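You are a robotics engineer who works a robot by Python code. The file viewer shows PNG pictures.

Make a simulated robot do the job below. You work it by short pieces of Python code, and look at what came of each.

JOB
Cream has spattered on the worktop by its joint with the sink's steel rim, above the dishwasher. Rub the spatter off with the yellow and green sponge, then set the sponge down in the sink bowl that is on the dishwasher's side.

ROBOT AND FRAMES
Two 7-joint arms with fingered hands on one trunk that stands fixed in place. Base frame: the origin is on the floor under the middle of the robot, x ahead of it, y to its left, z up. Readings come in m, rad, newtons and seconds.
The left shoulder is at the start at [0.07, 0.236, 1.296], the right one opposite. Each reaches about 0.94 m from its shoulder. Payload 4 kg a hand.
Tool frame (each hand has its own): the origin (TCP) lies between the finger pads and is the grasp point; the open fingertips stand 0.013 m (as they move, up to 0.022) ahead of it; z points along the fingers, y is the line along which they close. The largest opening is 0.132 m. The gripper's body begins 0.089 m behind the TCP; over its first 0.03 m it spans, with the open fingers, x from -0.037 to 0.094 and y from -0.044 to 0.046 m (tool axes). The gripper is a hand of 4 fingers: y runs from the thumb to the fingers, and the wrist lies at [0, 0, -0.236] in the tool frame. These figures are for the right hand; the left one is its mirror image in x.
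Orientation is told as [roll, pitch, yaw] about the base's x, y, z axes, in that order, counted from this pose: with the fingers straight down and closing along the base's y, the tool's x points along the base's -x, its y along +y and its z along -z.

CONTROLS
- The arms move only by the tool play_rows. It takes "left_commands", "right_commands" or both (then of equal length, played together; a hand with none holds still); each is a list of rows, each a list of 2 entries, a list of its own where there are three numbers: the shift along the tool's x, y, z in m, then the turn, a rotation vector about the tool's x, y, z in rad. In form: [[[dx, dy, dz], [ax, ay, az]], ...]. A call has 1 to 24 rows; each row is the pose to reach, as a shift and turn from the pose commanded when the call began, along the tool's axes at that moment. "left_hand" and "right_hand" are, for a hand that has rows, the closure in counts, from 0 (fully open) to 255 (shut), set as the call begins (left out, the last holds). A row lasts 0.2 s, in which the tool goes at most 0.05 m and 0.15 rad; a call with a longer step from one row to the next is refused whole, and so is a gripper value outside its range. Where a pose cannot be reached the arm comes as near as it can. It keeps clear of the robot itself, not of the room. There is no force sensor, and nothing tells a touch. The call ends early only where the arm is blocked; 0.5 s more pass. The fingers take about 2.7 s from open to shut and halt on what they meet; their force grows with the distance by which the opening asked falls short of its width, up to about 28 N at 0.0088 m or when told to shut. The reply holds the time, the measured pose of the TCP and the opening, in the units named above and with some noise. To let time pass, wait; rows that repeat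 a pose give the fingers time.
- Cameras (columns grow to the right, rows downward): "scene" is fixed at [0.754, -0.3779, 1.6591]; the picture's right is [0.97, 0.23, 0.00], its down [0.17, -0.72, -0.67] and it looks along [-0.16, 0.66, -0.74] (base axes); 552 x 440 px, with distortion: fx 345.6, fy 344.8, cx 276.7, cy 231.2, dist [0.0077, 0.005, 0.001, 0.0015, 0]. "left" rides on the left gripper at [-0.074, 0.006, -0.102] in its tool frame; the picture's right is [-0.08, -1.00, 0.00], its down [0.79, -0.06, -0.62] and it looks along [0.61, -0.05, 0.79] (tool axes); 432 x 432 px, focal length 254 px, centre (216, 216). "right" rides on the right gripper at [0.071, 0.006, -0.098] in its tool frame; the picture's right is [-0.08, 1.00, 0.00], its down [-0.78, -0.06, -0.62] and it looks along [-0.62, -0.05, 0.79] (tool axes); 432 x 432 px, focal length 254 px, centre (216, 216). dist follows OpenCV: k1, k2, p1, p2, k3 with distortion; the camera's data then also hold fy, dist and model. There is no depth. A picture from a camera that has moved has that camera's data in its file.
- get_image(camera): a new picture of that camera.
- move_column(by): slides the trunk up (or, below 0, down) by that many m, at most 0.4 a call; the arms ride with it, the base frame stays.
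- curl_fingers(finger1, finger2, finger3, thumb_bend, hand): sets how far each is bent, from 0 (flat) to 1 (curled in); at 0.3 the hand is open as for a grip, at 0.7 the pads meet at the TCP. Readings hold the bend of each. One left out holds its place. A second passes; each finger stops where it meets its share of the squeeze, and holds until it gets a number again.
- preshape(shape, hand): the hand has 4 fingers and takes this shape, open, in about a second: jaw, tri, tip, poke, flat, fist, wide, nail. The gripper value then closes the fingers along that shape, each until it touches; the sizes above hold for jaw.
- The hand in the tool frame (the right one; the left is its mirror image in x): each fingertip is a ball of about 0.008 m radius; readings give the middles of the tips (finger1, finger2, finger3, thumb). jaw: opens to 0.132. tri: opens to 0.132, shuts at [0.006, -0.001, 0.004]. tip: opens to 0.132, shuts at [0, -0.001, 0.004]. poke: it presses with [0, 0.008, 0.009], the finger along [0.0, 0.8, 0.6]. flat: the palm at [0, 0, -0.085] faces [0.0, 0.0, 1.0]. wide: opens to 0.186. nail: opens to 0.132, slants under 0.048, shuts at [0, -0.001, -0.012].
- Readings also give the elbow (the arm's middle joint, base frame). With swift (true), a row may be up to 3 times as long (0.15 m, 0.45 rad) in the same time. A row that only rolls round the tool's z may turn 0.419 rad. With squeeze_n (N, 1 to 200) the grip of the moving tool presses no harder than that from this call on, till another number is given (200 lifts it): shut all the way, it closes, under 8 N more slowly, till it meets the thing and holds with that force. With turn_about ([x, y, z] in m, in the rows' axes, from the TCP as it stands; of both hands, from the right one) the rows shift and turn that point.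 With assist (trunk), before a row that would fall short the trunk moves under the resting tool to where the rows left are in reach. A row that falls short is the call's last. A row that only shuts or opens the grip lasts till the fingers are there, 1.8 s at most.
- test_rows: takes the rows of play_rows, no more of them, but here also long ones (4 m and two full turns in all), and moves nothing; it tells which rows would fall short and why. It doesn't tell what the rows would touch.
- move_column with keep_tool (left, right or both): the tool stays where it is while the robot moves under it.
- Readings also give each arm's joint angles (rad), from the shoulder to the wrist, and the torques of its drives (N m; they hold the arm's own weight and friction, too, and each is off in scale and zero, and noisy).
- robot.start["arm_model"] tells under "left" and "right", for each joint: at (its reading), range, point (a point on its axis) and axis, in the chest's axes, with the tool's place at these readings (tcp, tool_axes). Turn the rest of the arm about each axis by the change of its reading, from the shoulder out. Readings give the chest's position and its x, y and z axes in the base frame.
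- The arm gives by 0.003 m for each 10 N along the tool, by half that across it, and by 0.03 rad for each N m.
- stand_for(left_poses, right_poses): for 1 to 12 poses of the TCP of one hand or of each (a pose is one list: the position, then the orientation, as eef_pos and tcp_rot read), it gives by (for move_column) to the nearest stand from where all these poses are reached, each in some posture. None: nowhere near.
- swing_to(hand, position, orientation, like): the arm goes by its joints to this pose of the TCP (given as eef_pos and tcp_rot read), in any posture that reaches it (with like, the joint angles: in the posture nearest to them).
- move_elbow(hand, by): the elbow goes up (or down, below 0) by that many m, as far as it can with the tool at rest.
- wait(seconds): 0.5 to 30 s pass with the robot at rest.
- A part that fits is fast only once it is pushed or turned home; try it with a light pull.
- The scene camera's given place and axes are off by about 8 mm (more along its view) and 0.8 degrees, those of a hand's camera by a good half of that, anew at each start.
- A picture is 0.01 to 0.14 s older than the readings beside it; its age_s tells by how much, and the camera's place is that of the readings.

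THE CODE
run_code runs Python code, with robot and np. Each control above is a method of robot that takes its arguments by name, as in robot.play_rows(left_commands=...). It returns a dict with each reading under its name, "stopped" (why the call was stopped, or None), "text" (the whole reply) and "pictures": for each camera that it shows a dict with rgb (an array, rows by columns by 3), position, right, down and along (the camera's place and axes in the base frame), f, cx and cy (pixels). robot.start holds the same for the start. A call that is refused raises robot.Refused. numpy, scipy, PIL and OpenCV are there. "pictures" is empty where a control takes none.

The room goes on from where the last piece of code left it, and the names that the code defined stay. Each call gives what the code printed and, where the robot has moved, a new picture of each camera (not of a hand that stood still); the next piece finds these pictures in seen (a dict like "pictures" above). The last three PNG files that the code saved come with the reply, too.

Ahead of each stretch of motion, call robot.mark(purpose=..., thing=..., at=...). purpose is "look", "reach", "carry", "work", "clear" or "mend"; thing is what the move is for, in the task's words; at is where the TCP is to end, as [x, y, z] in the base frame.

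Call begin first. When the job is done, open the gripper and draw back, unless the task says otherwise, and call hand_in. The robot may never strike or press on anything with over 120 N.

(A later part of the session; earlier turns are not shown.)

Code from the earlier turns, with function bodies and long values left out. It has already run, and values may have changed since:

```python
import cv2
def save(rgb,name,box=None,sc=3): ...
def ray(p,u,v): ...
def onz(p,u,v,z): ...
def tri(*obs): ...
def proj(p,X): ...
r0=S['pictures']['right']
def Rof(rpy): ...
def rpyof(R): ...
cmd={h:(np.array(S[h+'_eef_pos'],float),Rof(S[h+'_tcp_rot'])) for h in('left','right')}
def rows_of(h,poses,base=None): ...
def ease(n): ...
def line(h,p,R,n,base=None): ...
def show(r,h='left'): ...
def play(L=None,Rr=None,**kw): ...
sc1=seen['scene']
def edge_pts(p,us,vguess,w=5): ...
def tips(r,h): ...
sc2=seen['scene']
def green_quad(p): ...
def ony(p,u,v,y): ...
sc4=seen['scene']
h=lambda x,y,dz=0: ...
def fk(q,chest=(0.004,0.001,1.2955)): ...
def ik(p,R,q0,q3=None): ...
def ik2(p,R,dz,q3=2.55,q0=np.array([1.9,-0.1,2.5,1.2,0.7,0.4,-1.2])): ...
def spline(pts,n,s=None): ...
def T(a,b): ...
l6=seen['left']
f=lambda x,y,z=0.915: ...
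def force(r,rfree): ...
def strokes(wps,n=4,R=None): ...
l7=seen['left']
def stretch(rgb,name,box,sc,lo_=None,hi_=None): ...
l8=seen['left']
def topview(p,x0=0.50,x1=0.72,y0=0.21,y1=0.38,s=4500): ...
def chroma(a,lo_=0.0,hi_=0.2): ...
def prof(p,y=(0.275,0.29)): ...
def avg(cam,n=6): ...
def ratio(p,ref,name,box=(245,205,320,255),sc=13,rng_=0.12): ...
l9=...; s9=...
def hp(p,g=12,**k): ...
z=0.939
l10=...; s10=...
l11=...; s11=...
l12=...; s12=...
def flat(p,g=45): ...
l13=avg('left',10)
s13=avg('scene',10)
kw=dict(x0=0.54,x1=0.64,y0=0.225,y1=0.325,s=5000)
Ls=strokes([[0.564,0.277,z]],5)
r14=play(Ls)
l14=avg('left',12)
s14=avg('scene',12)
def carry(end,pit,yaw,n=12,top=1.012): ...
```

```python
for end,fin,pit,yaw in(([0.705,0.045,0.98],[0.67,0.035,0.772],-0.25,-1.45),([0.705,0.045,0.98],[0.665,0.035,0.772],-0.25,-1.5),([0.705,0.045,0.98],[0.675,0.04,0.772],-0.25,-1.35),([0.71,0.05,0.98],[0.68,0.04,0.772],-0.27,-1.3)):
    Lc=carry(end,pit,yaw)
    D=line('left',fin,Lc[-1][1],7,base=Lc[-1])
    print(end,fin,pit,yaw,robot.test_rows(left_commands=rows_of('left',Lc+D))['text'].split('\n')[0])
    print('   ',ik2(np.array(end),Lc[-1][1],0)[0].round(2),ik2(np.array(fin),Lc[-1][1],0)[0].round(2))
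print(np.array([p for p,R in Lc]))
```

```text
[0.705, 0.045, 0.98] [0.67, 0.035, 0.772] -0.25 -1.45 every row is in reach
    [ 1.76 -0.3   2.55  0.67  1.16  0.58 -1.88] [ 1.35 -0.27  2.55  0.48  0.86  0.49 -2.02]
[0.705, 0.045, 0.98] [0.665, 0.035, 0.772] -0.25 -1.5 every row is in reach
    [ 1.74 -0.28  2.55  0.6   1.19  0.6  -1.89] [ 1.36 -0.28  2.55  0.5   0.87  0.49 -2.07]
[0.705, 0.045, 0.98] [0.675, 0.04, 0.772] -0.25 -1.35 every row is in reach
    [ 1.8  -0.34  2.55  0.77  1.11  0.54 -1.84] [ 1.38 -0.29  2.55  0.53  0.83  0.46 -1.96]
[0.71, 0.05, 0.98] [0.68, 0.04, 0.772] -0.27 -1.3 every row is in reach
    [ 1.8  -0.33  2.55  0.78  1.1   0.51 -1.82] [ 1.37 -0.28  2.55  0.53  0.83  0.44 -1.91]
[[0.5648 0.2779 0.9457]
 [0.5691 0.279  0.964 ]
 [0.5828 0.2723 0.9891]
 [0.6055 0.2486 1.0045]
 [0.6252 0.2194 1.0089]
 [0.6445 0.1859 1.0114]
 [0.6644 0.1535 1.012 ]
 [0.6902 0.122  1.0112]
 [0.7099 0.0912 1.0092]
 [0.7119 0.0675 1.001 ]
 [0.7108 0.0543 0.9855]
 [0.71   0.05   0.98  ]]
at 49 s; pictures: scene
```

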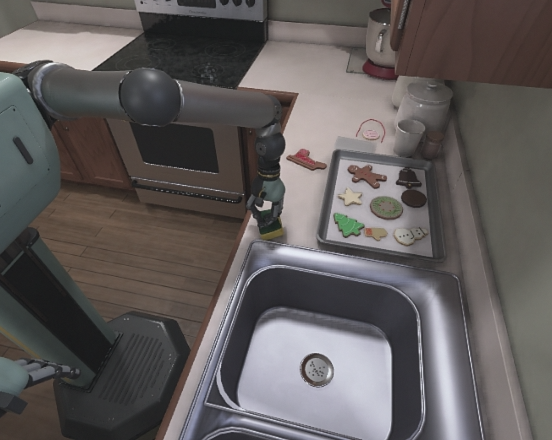

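```python
Lc=carry([0.705,0.045,0.98],-0.25,-1.45,n=13)
robot.mark(purpose="carry",thing="sponge to the sink bowl on the dishwasher's side",at=[0.705,0.045,0.98])
r15=play(Lc);show(r15)
l15=avg('left',3);s15=avg('scene',12)
stretch(s15['rgb'],'a.png',(235,195,325,260),11,100,215)
save(s15['rgb'],'b.png',(220,200,420,420),4.5)
```

```text
t 53.0 stopped None
  eef_pos [0.7053, 0.0447, 0.9819]
  tcp_rot [0.005, -0.253, -1.453]
  gripper_width 0.0088
  fingertips [[-0.0226, -0.0124, -0.0011], [-0.0003, -0.0017, 0.0033], [0.0227, -0.0085, 0.0005], [-0.0011, -0.0207, 0.0009]]
  joint angles [1.773, -0.333, 2.459, 0.689, 1.218, 0.496, -1.841]
  joint torques [28.34, 1.61, -4.21, -4.95, 0.49, -0.49, -0.13]
  elbow [0.4016, 0.1426, 1.3356]
  cmd [0.705 0.045 0.98 ] [ 0.   -0.25 -1.45] chest [0.0043, -0.0013, 1.2938]
at 53 s; pictures: scene, left, a.png, b.png
```

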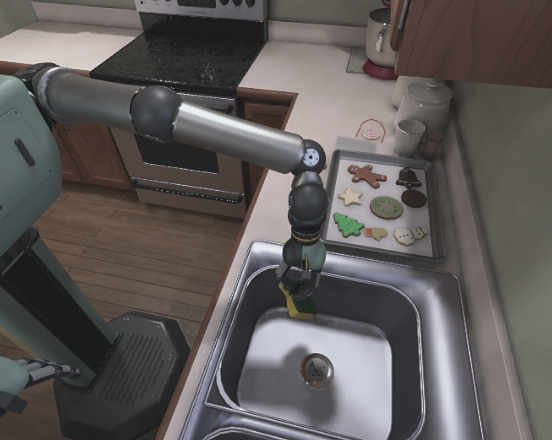

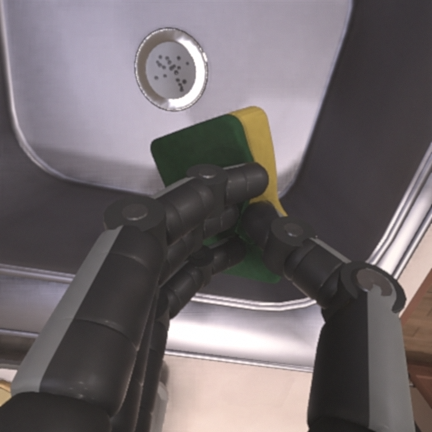

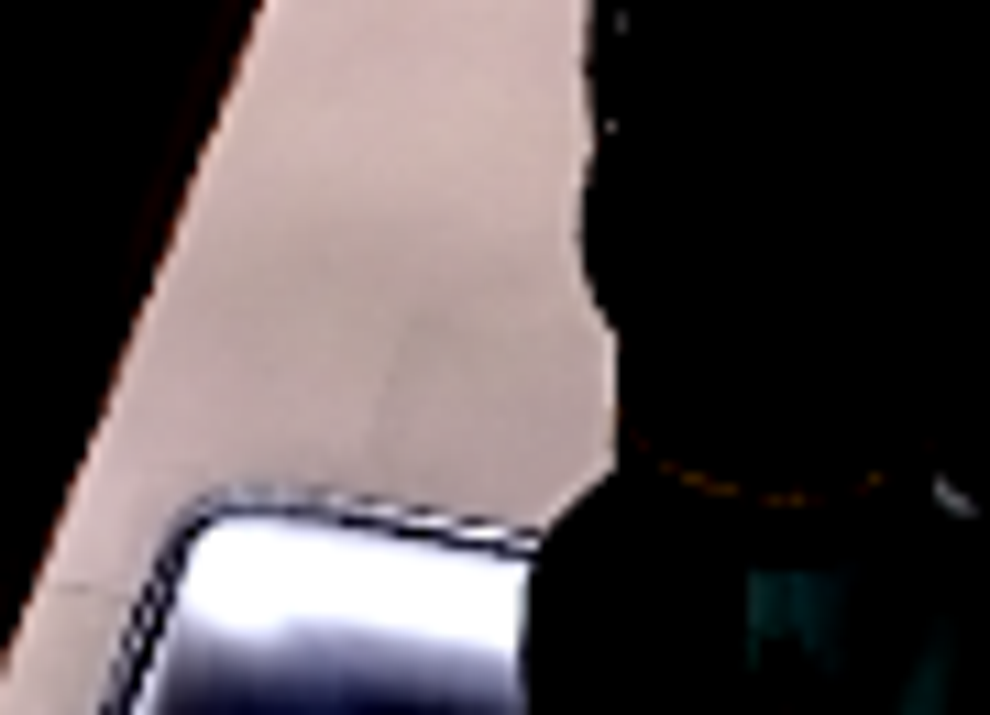

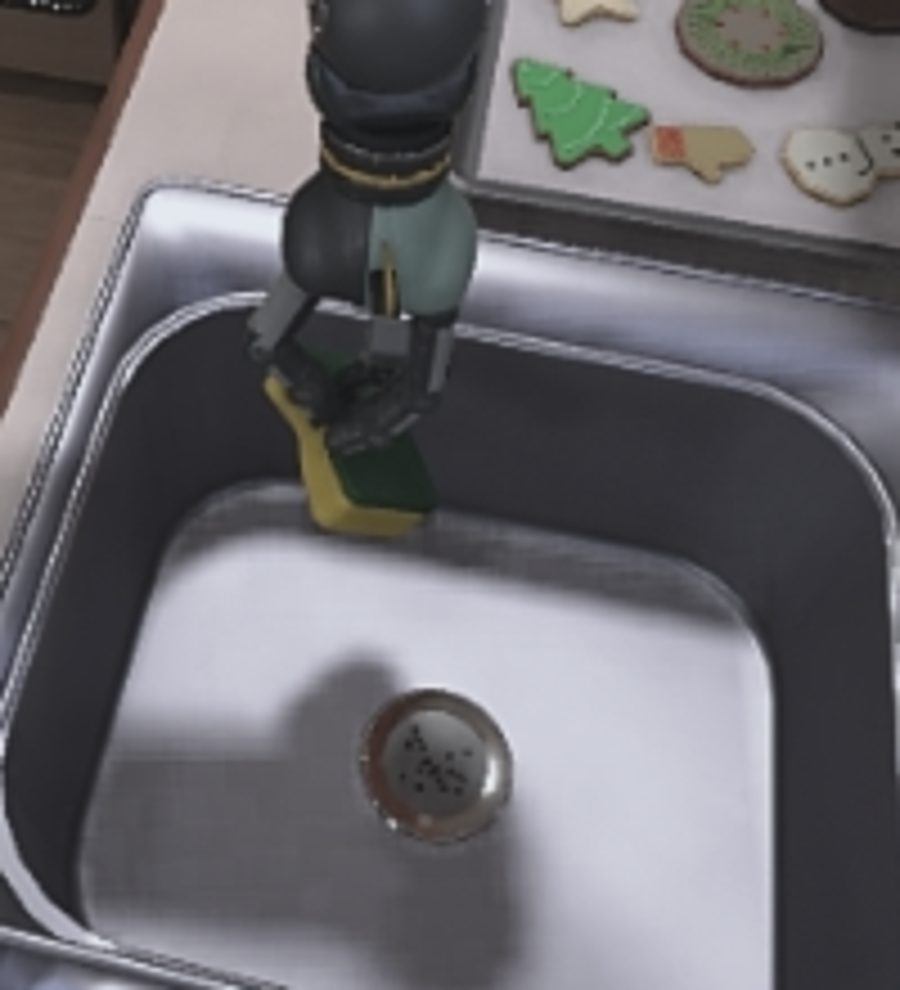

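```python
ref=dict(sc1);ref['rgb']=(np.asarray(sc1['rgb'],float)+np.asarray(sc2['rgb'],float)+np.asarray(sc4['rgb'],float))/3
k2=dict(x0=0.52,x1=0.63,y0=0.24,y1=0.38,s=4000)
save(np.hstack([flat(ref,30),flat(s15,30)]),'a.png',None,1.2)
save(l15['rgb'],'b.png',(120,10,230,120),8)
dl=(l15,171.3,69.0);dr=(r0,393/2.4-.5,469/2.4-.5);ds=(s15,220+437/4.5-.5,200+766/4.5-.5+2.5)
r0c=dict(r0);r0c['position']=r0['position']-0.010*r0['along'];drc=(r0c,)+dr[1:]
print(tri(dl,dr),tri(dl,drc),tri(dl,ds),tri(dl,drc,ds))
for z_ in(0.73,0.74,0.75):
    print(z_,'diam L',np.linalg.norm(onz(l15,134.5,69,z_)-onz(l15,208.5,69,z_)),'diam S',np.linalg.norm(onz(s15,220+361/4.5,200+760/4.5,z_)-onz(s15,220+513/4.5,200+772/4.5,z_)),'diam R',np.linalg.norm(onz(r0c,343/2.4,469/2.4,z_)-onz(r0c,442/2.4,469/2.4,z_)))
    print('  floor',[onz(l15,*q,z_)[:2] for q in[(352,5),(320,110),(300,165),(130,190),(60,176),(15,125)]])
print('top',[onz(l15,*q,0.915)[:2] for q in[(200,296),(290,302),(385,235),(430,150)]])
print('low corner',tri((l15,151,143),(s15,220+436/4.5-.5,200+503/4.5-.5+2.5)),tri((l15,234,113),(s15,220+347/4.5-.5,200+497/4.5-.5+2.5)),tri((l15,262,107),(s15,220+318/4.5-.5,200+525/4.5-.5+2.5)))
```

```text
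(array([ 0.7772, -0.0348,  0.7183]), [0.0015, 0.0015]) (array([ 0.7768, -0.0359,  0.7178]), [0.0025, 0.0025]) (array([ 0.7749, -0.03  ,  0.7522]), [0.0025, 0.0025]) (array([ 0.7731, -0.0298,  0.7354]), [0.003, 0.0082, 0.008])
0.73 diam L 0.09380103435023117 diam S 0.08933740446365879 diam R 0.08988890192862925
  floor [array([ 0.576 , -0.1395]), array([ 0.5725, -0.0238]), array([0.575 , 0.0529]), array([0.8172, 0.139 ]), array([0.9196, 0.1368]), array([0.9762, 0.0755])]
0.74 diam L 0.09127542760951424 diam S 0.08837585668124942 diam R 0.08795074304189017
  floor [array([ 0.5798, -0.1358]), array([ 0.5764, -0.0232]), array([0.5788, 0.0514]), array([0.8145, 0.1352]), array([0.9142, 0.1331]), array([0.9693, 0.0734])]
0.75 diam L 0.08874982086879707 diam S 0.08741430889883996 diam R 0.08601258415515108
  floor [array([ 0.5836, -0.1321]), array([ 0.5803, -0.0226]), array([0.5826, 0.05  ]), array([0.8118, 0.1314]), array([0.9087, 0.1294]), array([0.9623, 0.0713])]
top [array([0.6977, 0.1601]), array([0.613 , 0.1516]), array([0.5567, 0.0683]), array([ 0.5562, -0.0028])]
low corner (array([0.7504, 0.0268, 0.9446]), [0.0015, 0.0015]) (array([ 0.7083, -0.0001,  0.9818]), [0.001, 0.001]) (array([ 0.6945, -0.0058,  0.9599]), [0.0025, 0.0025])
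at 53 s; pictures: a.png, b.png
```

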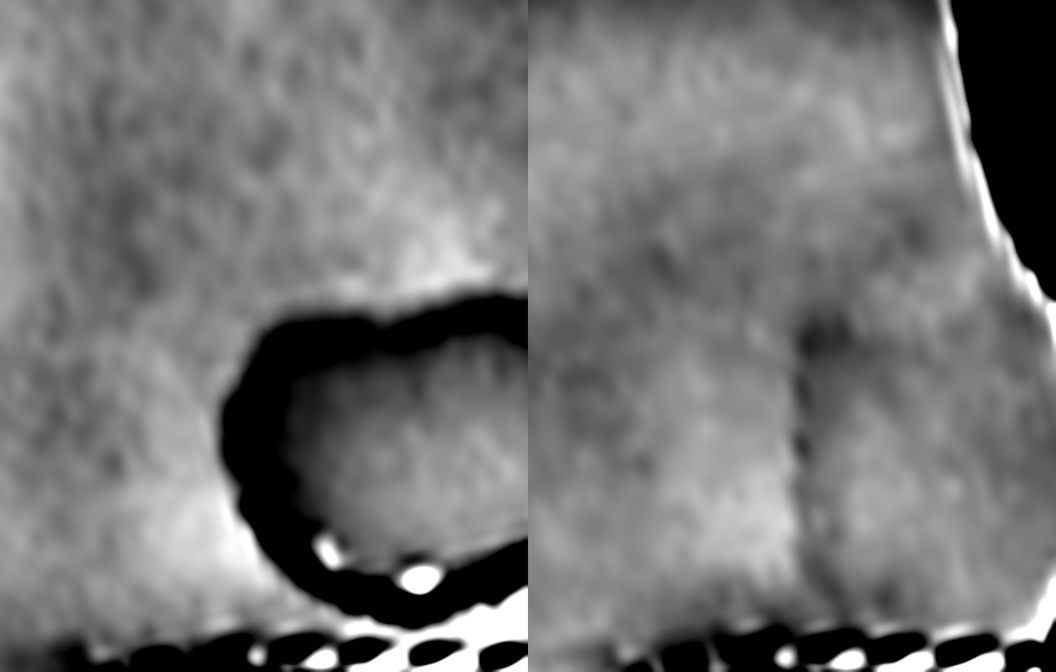

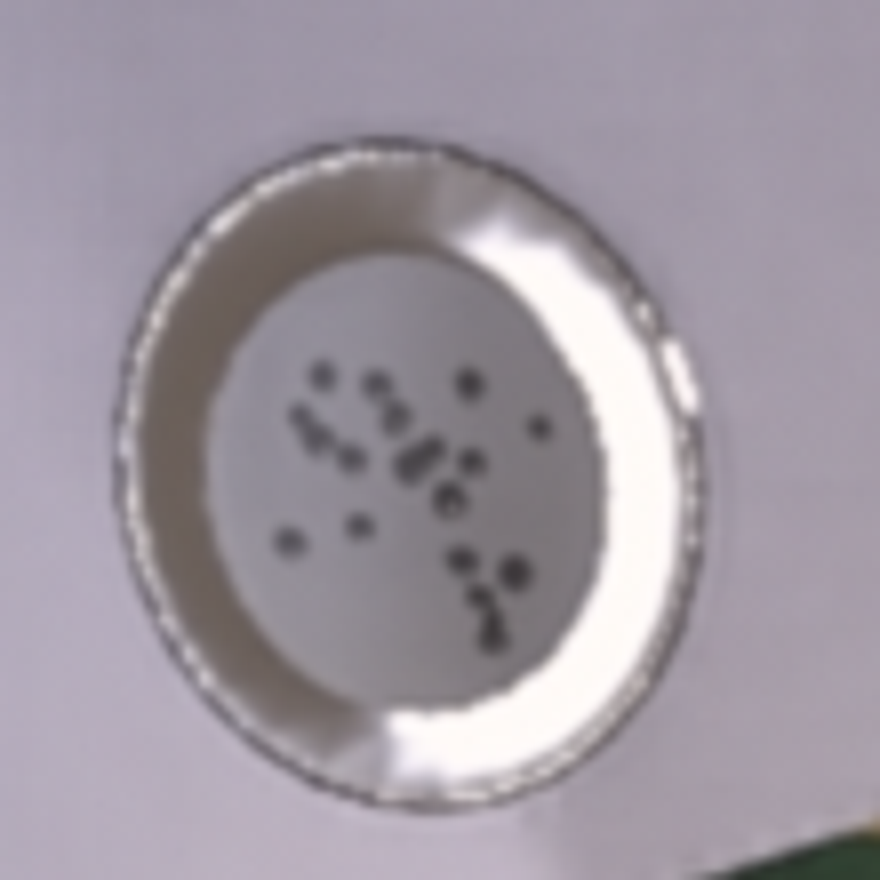

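```python
l15=avg('left',16);s15=avg('scene',24)
a=l15['rgb'][345:432,150:330]
print(a[20:60,40:140].mean((0,1)))
save(np.clip((a-a[20:60,40:140].mean((0,1)))*7+128,0,255),'a.png',None,6)
k2=dict(x0=0.555,x1=0.69,y0=0.245,y1=0.34,s=4000)
save(np.vstack([flat(l15,40),flat(s15,40)]),'b.png',None,1.3)
a=s15['rgb'][205:250,250:300];save(np.clip((a-a[15:30,15:35].mean((0,1)))*9+128,0,255),'c.png',None,18)
```

```text
[212.4293 188.6766 180.1084]
at 53 s; pictures: a.png, b.png, c.png
```

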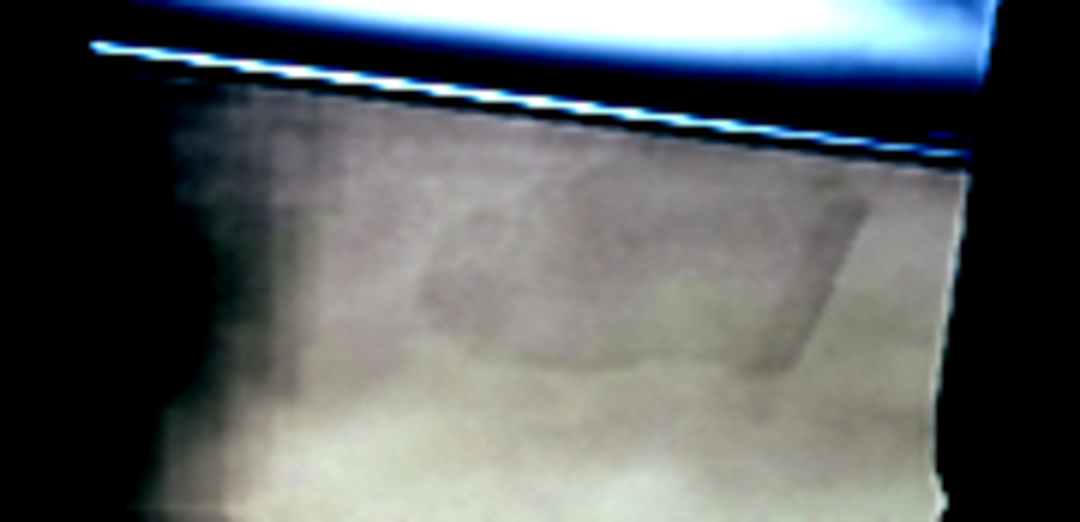

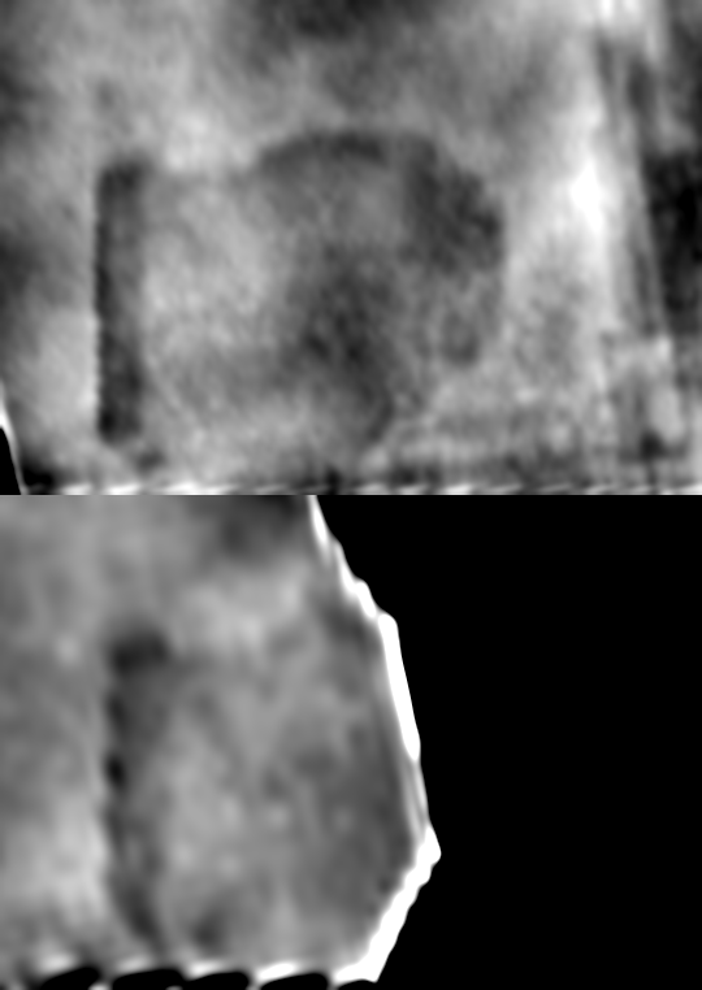

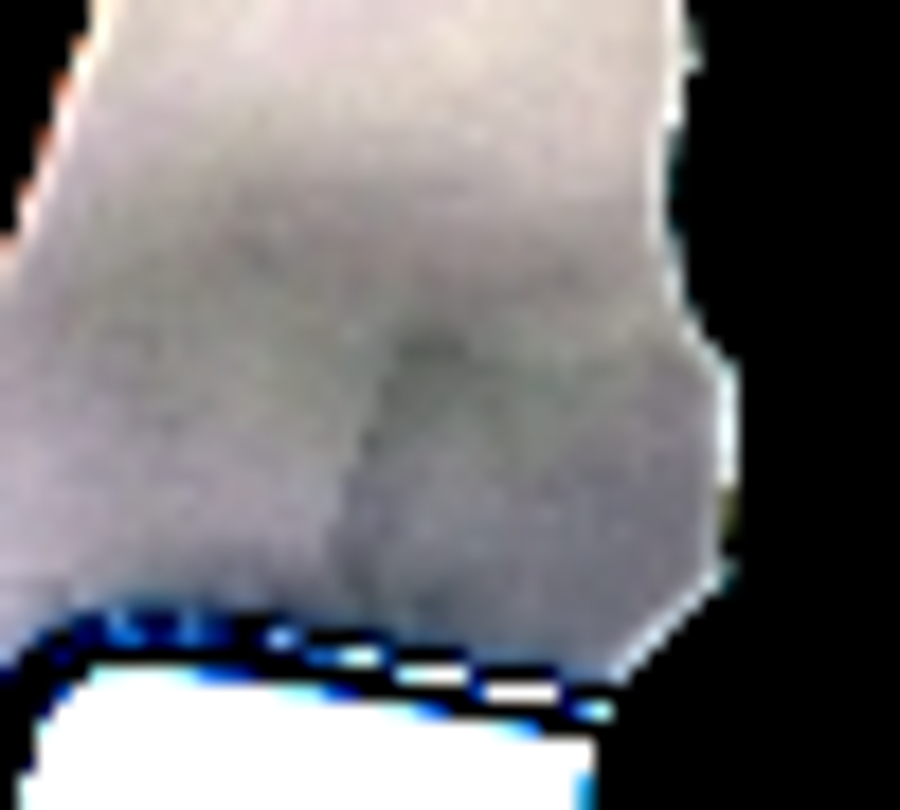

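```python
def xprof(p,y0,y1,x0=0.55,x1=0.67):
    return topview(p,x0,x1,y0,y1,500).mean(0)
np.set_printoptions(linewidth=200)
print('x',np.arange(0.55,0.60,0.002)[:22].round(3))
for nm,p in(('l10',l10),('l13',l13),('l15',l15),('s10',s10),('s13',s13),('s15',s15)):
    a=xprof(p,0.272,0.292);print(nm,'R',np.round(a[:22,0]/a[2,0]*100,1))
a=xprof(l15,0.272,0.295);print(np.round(a/a[6]*100,1)[::2].T)
a=xprof(l15,0.325,0.345);print(np.round(a/a[6]*100,1)[::2].T)
for nm,p in(('l6',l6),('l7',l7),('l8',l8),('l9',l9),('l11',l11),('l12',l12),('l14',l14),('l15',l15)):
    i=topview(p,0.646,0.651,0.278,0.298,2000).mean((0,1));o=topview(p,0.657,0.662,0.278,0.298,2000).mean((0,1));print(nm,np.round((i/o-1)*100,2))
def dx(p,g=150):
    a=np.log(topview(p,0.55,0.62,0.24,0.335,5000).mean(2).clip(1));a=cv2.GaussianBlur(a,(0,0),3)
    return np.clip((np.roll(a,-4,1)-np.roll(a,4,1))*g*127+127,0,255)
save(np.hstack([dx(p,90) for p in(l10,l13,l15)]),'a.png',None,1.1)
```

```text
x [0.55  0.552 0.554 0.556 0.558 0.56  0.562 0.564 0.566 0.568 0.57  0.572 0.574 0.576 0.578 0.58  0.582 0.584 0.586 0.588 0.59  0.592]
l10 R [ 99.6  99.9 100.  100.  100.2 100.1 100.3  99.7  99.4  99.3  99.1  98.9  99.1  99.1  99.   99.1  98.9  98.7  98.2  97.4  95.3  88.1]
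l13 R [ 99.7  99.9 100.  100.1 100.4 100.5 100.8 100.8 101.  101.1 101.5 101.6 101.2 100.6 101.  100.9 100.9 100.8 100.7 100.4 100.3 100. ]
l15 R [ 95.9 100.6 100.   99.9  99.8  99.8  99.9 100.  100.  100.  100.1 100.2  98.4  98.3  98.8  99.   99.4 100.1 100.2 100.3 100.3 100.3]
s10 R [ 99.9 100.  100.  100.  100.  100.1 100.   99.5  98.7  97.6  96.9  96.7  96.   95.3  95.1  95.1  94.7  93.9  92.4  90.9  89.8  88.2]
s13 R [ 99.7  99.8 100.  100.1 100.  100.  100.  100.  100.   99.8  99.7  99.8  99.2  97.7  97.   97.3  97.2  96.8  96.2  95.5  95.   94.4]
s15 R [ 99.8  99.9 100.  100.   99.8  99.7  99.6  99.6  99.7  99.6  99.4  99.4  98.9  97.4  96.9  97.3  97.4  97.6  97.9  98.2  98.4  98.5]
[[ 95.2 100.1  99.9 100.  100.1 100.2  98.5  98.9  99.5 100.2 100.4 100.4 100.8 100.9 100.9 100.6 100.4 100.4 100.5 100.9 101.3 101.5 101.5 101.4 101.6 101.6 102.4 102.  101.5 101.3]
 [ 95.7 100.   99.9 100.  100.1 100.2  98.2  98.5  99.1  99.9 100.2 100.4 100.7 100.9 100.8 100.2  99.8  99.8 100.  100.6 100.9 101.3 101.3 101.1 101.3 101.3 102.3 101.9 101.  100.7]
 [ 96.3 100.3 100.  100.  100.  100.2  98.4  98.8  99.5 100.4 100.5 100.5 100.9 101.1 101.1 101.  100.7 100.6 100.7 101.3 101.7 102.2 102.1 102.  102.1 102.2 103.3 102.8 101.9 101.7]]
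[[100.   99.8  99.8 100.  100.3 100.5 100.6 100.6 100.9 101.3 101.7 101.7 101.5 101.5 101.3 101.5 101.8 101.8 101.8 101.9 102.3 102.5 102.6 102.8 102.8 102.8 102.7 102.1 101.7 101.4]
 [100.   99.7  99.8 100.  100.4 100.6 100.7 100.6 100.9 101.4 102.  102.1 101.7 101.6 101.4 101.6 101.9 102.  102.  102.2 102.6 102.8 103.  103.4 103.5 103.5 103.1 102.4 101.9 101.5]
 [ 99.9  99.7  99.8 100.  100.4 100.6 100.6 100.7 100.9 101.4 102.  102.2 101.8 101.5 101.3 101.6 101.9 101.9 101.8 101.9 102.3 102.5 102.7 103.1 103.2 103.4 103.3 102.6 101.8 101.3]]
l6 [-13.96 -11.02 -13.26]
l7 [-6.59 -6.84 -7.31]
l8 [-4.38 -5.16 -5.72]
l9 [-3.01 -3.8  -4.14]
l11 [-1.68 -2.37 -2.48]
l12 [-2.08 -2.87 -2.98]
l14 [-1.87 -2.66 -2.77]
l15 [-0.51 -0.6  -0.69]
at 53 s; pictures: a.png
```

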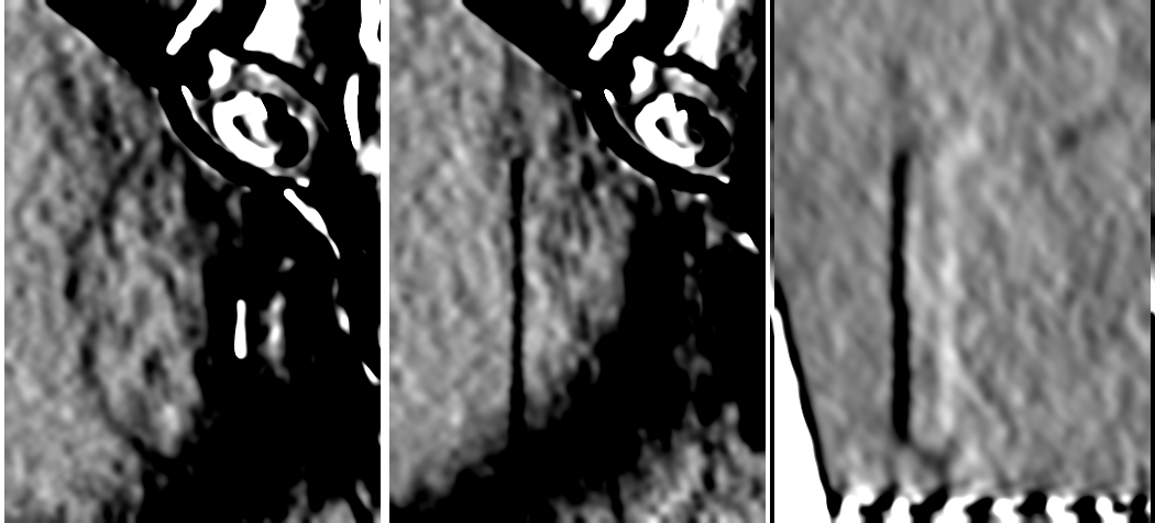

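```python
Rs=cmd['left'][1]
D=line('left',[0.679,0.037,0.83],Rs,6)
t=robot.test_rows(left_commands=rows_of('left',D+[(np.array([0.672,0.035,0.785]),Rs)]))['text'];print(t)
if t.startswith('every'):
    robot.mark(purpose="carry",thing="sponge into the sink bowl on the dishwasher's side",at=[0.679,0.037,0.83])
    r16=play(D);show(r16)
    l16=avg('left',3);s16=avg('scene',3)
    save(l16['rgb'],'a.png',(40,0,200,160),6)
    save(s16['rgb'],'b.png',(220,200,420,420),4.5)
```

```text
every row is in reach
left fingertips at the last pose, as now bent (base frame): [[0.664, 0.011, 0.794], [0.671, 0.033, 0.784], [0.661, 0.055, 0.781], [0.652, 0.032, 0.787]]
t 55.3 stopped None
  eef_pos [0.6805, 0.0358, 0.8331]
  tcp_rot [0.003, -0.251, -1.45]
  gripper_width 0.0088
  fingertips [[-0.0226, -0.0124, -0.0011], [-0.0003, -0.0017, 0.0033], [0.0227, -0.0085, 0.0005], [-0.0011, -0.0207, 0.0009]]
  joint angles [1.464, -0.372, 2.243, 0.579, 1.107, 0.265, -1.808]
  joint torques [27.79, 0.5, -4.1, -4.3, 0.48, -0.38, -0.04]
  elbow [0.4006, 0.1295, 1.239]
  cmd [0.679 0.037 0.83 ] [ 0.   -0.25 -1.45] chest [0.0046, -0.0021, 1.2948]
at 55 s; pictures: scene, left, a.png, b.png
```

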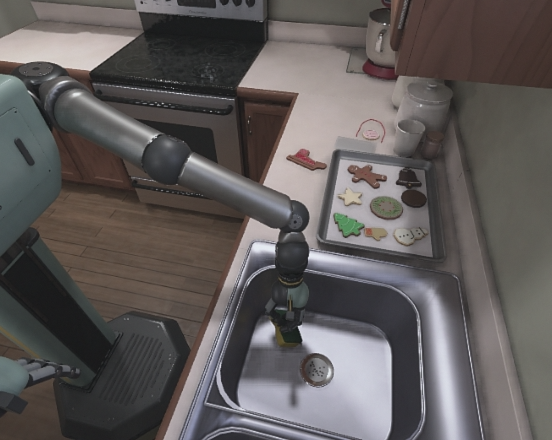

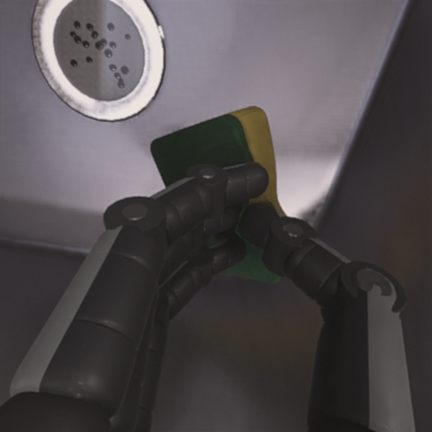

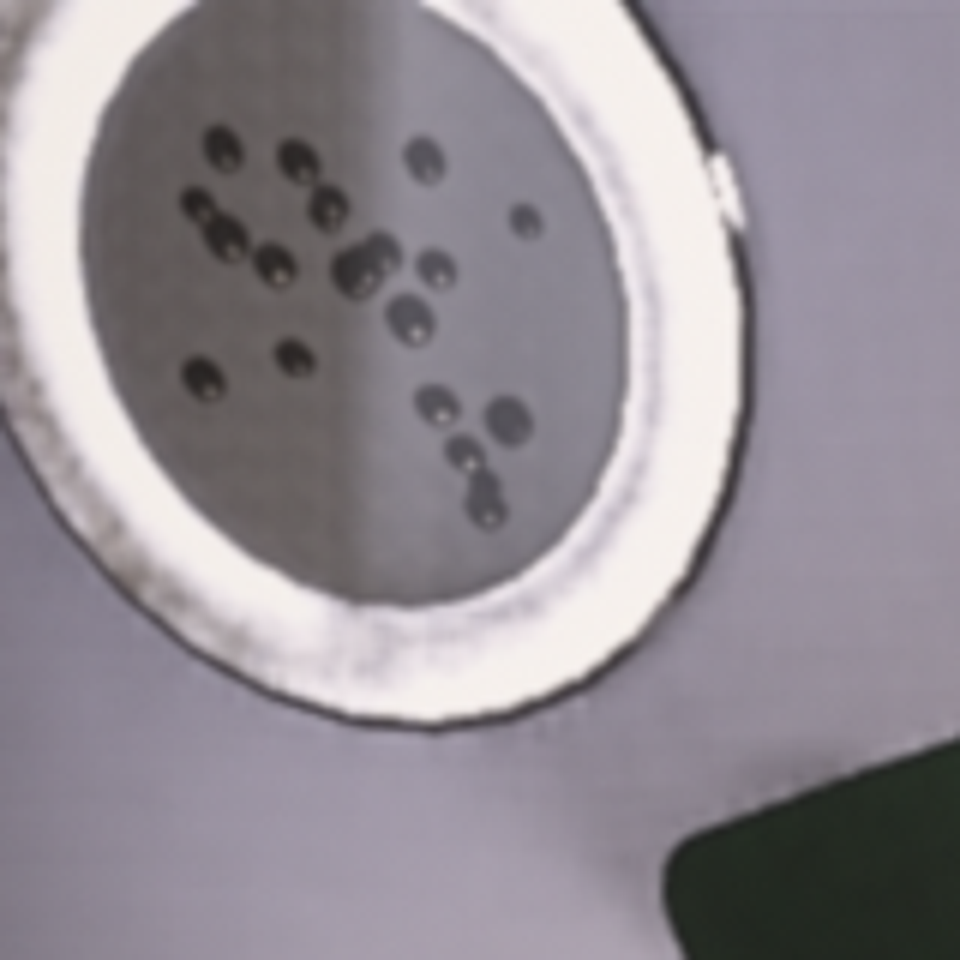

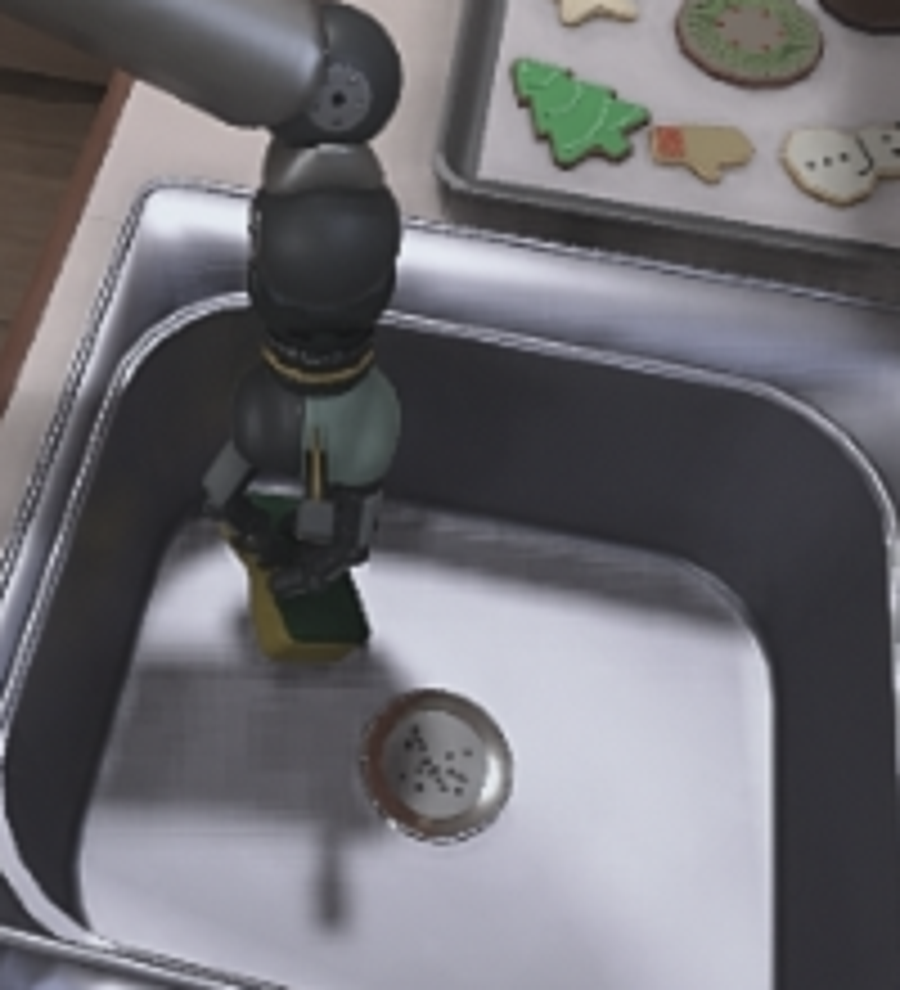

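```python
for a,b in(((223,150),(323,376)),((425,160),(469,384)),((526,221),(540,427)),((204,379),(290,542)),((294,358),(358,526)),((508,420),(515,573))):
    print(tri((l16,40+a[0]/6-.5,a[1]/6-.5),(l15,120+b[0]/8-.5,10+b[1]/8-.5)))
def ring(p,pts,z): 
    P=np.array([onz(p,u,v,z)[:2] for u,v in pts]);A=np.c_[2*P,np.ones(len(P))];c=np.linalg.lstsq(A,(P**2).sum(1),rcond=None)[0];return c[:2],np.sqrt(c[2]+c[:2]@c[:2])
p16=[(40+x/6-.5,y/6-.5) for x,y in[(0,415),(130,612),(280,700),(440,731),(590,683),(700,575),(753,380),(745,260),(640,0)]]
p15=[(120+x/8-.5,10+y/8-.5) for x,y in[(113,450),(170,255),(385,137),(600,245),(706,490),(650,705),(440,815),(200,700)]]
for z_ in(0.735,0.74,0.745,0.75,0.755): print(z_,ring(l16,p16,z_),ring(l15,p15,z_))
```

```text
(array([ 0.7894, -0.0409,  0.7415]), [0.0011, 0.0011])
(array([ 0.768 , -0.0446,  0.7394]), [0.0009, 0.0009])
(array([ 0.7566, -0.0411,  0.739 ]), [0.001, 0.001])
(array([ 0.7916, -0.0177,  0.7429]), [0.0011, 0.0011])
(array([ 0.7818, -0.022 ,  0.7418]), [0.0011, 0.0011])
(array([ 0.757 , -0.0204,  0.7417]), [0.001, 0.001])
0.735 (array([ 0.7771, -0.0276]), np.float64(0.04727395441144541)) (array([ 0.7753, -0.0289]), np.float64(0.04640313076478903))
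0.74 (array([ 0.7752, -0.0272]), np.float64(0.04618268122559092)) (array([ 0.7745, -0.0285]), np.float64(0.04576990026855074))
0.745 (array([ 0.7732, -0.0268]), np.float64(0.04509140803971532)) (array([ 0.7737, -0.0281]), np.float64(0.045136669772310824))
0.75 (array([ 0.7712, -0.0263]), np.float64(0.04400013485387887)) (array([ 0.7729, -0.0278]), np.float64(0.04450343927606546))
0.755 (array([ 0.7692, -0.0259]), np.float64(0.04290886166800564)) (array([ 0.7721, -0.0274]), np.float64(0.043870208779815685))
at 55 s; pictures: none, as the robot has not moved
```

```python
P=spline([cmd['left'][0],[0.679,0.037,0.805],[0.674,0.036,0.792],[0.667,0.036,0.782]],5)
D=[(p,Rs) for p in P]
t=robot.test_rows(left_commands=rows_of('left',D))['text'];print(t)
if t.startswith('every'):
    robot.mark(purpose="carry",thing="sponge onto the floor of the sink bowl",at=[0.667,0.036,0.782])
    r17=play(D);show(r17)
```

```text
every row is in reach
left fingertips at the last pose, as now bent (base frame): [[0.659, 0.012, 0.791], [0.666, 0.034, 0.781], [0.656, 0.056, 0.778], [0.647, 0.033, 0.784]]
t 56.7 stopped None
  eef_pos [0.6697, 0.0341, 0.786]
  tcp_rot [0.003, -0.249, -1.45]
  gripper_width 0.0088
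  fingertips [[-0.0226, -0.0124, -0.0011], [-0.0003, -0.0017, 0.0033], [0.023, -0.01, 0.0], [-0.0011, -0.0207, 0.0009]]
  joint angles [1.297, -0.307, 2.054, 0.33, 1.115, 0.169, -1.637]
  joint torques [26.07, -0.32, -3.33, -2.34, 0.02, -0.23, -0.15]
  elbow [0.3927, 0.1571, 1.1908]
  cmd [0.667 0.036 0.782] [ 0.   -0.25 -1.45] chest [0.0044, -0.0015, 1.2956]
at 57 s; pictures: scene, left
```

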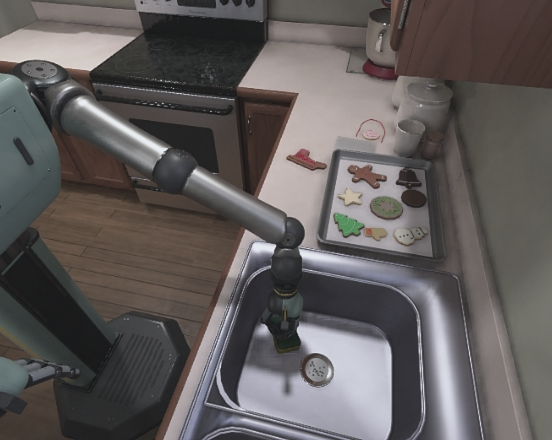

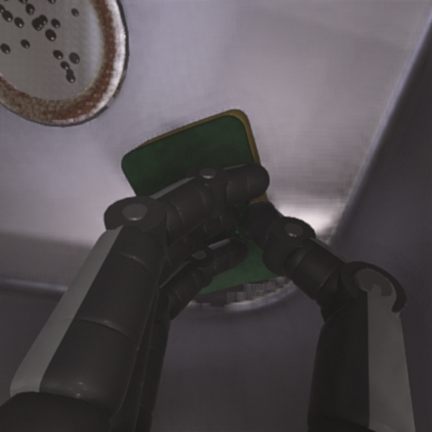

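```python
robot.mark(purpose="clear",thing="let go of the sponge in the sink bowl",at=[0.667,0.036,0.782])
r18=play([cmd['left']],left_hand=80);show(r18)
```

```text
t 58.2 stopped None
  eef_pos [0.6707, 0.0354, 0.7857]
  tcp_rot [0.008, -0.249, -1.451]
  gripper_width 0.0969
  fingertips [[-0.023, 0.0536, 0.0052], [-0.0001, 0.0562, 0.0045], [0.0231, 0.066, 0.0025], [-0.0001, -0.0548, 0.004]]
  joint angles [1.299, -0.314, 2.046, 0.344, 1.112, 0.157, -1.641]
  joint torques [25.1, -1.41, -3.24, -2.54, 0.57, -0.44, -0.09]
  elbow [0.3917, 0.1555, 1.1908]
  cmd [0.667 0.036 0.782] [ 0.   -0.25 -1.45] chest [0.0044, -0.001, 1.2956]
at 58 s; pictures: scene, left
```

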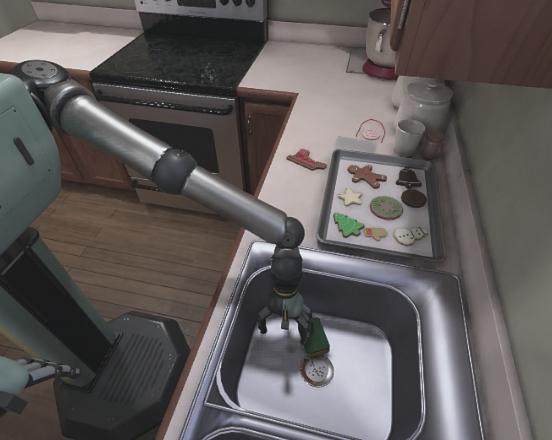

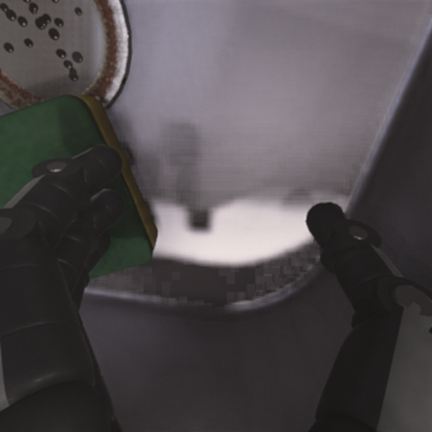

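```python
P=spline([cmd['left'][0],[0.668,0.036,0.81],[0.682,0.038,0.86],[0.70,0.048,0.95],[0.70,0.065,1.0]],7)
U=[(p,Rs) for p in P]
P2=spline([P[-1],[0.675,0.14,1.045],[0.60,0.29,1.08],[0.50,0.45,1.09]],13)
U2=[(p,Rof([0,-0.25,-1.45+0.45*s])) for p,s in zip(P2,ease(13))]
t=robot.test_rows(left_commands=rows_of('left',U+U2))['text'];print(t)
if t.startswith('every'):
    robot.mark(purpose="clear",thing="hand out of the sink bowl",at=[0.70,0.065,1.0])
    r19=play(U);show(r19)
```

```text
every row is in reach
left fingertips at the last pose, as now bent (base frame): [[0.557, 0.458, 1.093], [0.544, 0.476, 1.087], [0.533, 0.496, 1.081], [0.454, 0.419, 1.088]]
t 62.0 stopped None
  eef_pos [0.7012, 0.0669, 1.0005]
  tcp_rot [0.002, -0.251, -1.45]
  gripper_width 0.0902
  fingertips [[-0.023, 0.0536, 0.0052], [-0.0003, 0.054, 0.0049], [0.0236, 0.0532, 0.0054], [0.0001, -0.0553, 0.0043]]
  joint angles [1.742, -0.365, 2.168, 0.658, 1.4, 0.269, -1.735]
  joint torques [28.37, 1.17, -5.55, -3.5, 0.26, -0.46, -0.13]
  elbow [0.4001, 0.1349, 1.3373]
  cmd [0.7   0.065 1.   ] [ 0.   -0.25 -1.45] chest [0.0046, -0.0007, 1.2982]
at 62 s; pictures: scene, left
```

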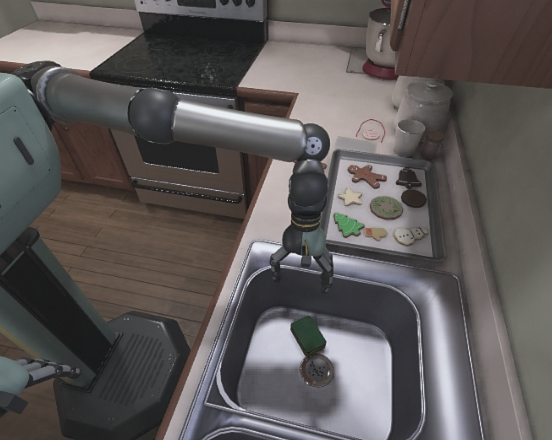

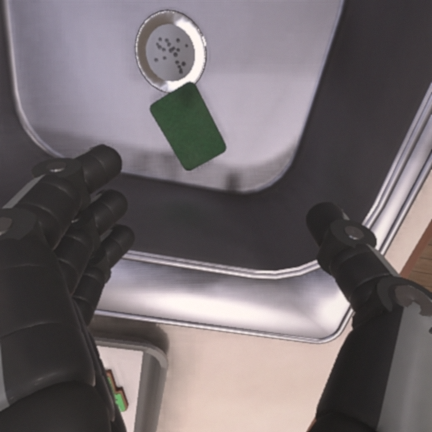

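```python
robot.mark(purpose="clear",thing="hand back from the sink",at=[0.50,0.45,1.09])
r20=play(U2,left_hand=0);show(r20)
s20=avg('scene',8)
save(np.hstack([np.asarray(sc1['rgb'],float)[100:400,215:455],s20['rgb'][100:400,215:455]]),'a.png',None,2.5)
save(np.hstack([np.asarray(sc1['rgb'],float)[200:260,240:325],s20['rgb'][200:260,240:325]]),'b.png',None,7)
```

```text
t 65.8 stopped None
  eef_pos [0.5008, 0.4493, 1.094]
  tcp_rot [0.001, -0.253, -1.001]
  gripper_width 0.132
  fingertips [[-0.023, 0.0738, 0.0052], [0.0, 0.0738, 0.0048], [0.0227, 0.0736, 0.0063], [-0.0004, -0.0765, 0.0033]]
  joint angles [2.238, -0.003, 2.051, 1.742, 1.25, 0.463, -2.616]
  joint torques [19.96, -3.28, -7.35, -4.48, 0.83, -0.27, -0.05]
  elbow [0.3513, 0.2618, 1.497]
  cmd [0.5  0.45 1.09] [ 0.   -0.25 -1.  ] chest [0.0041, 0.0003, 1.2945]
at 66 s; pictures: scene, left, a.png, b.png
```

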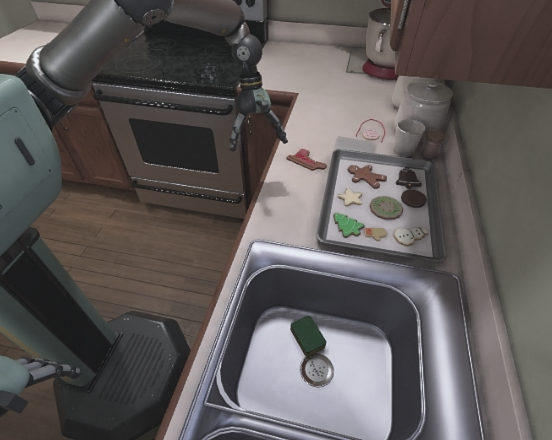

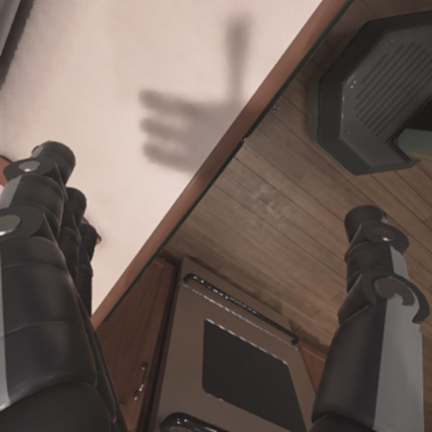

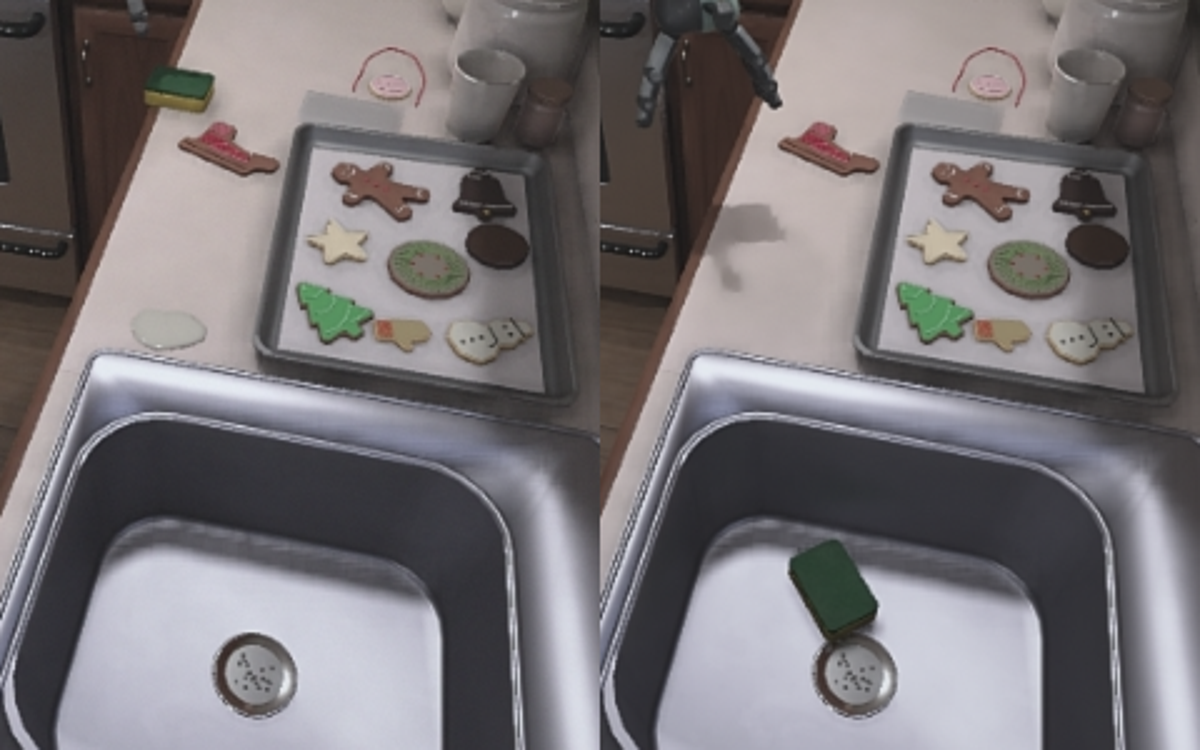

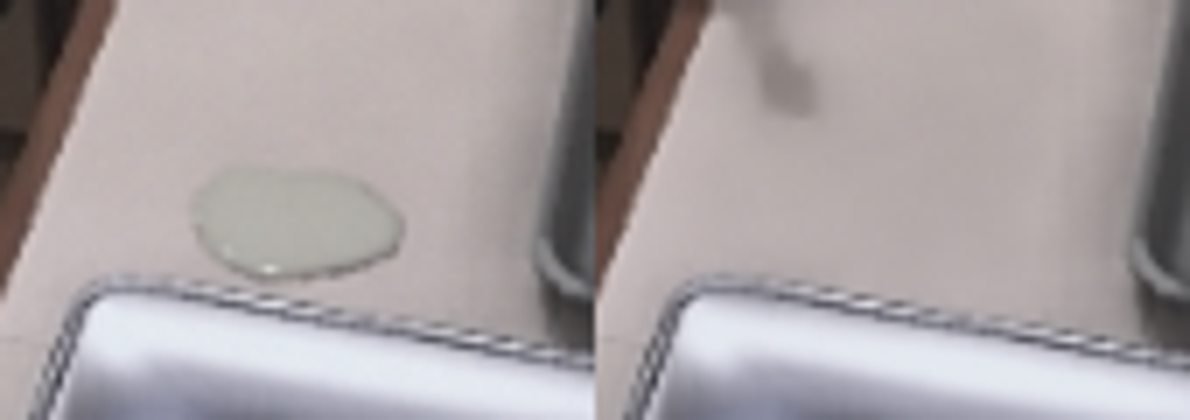

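Request:
hand_in()

```text
Handed in.
```

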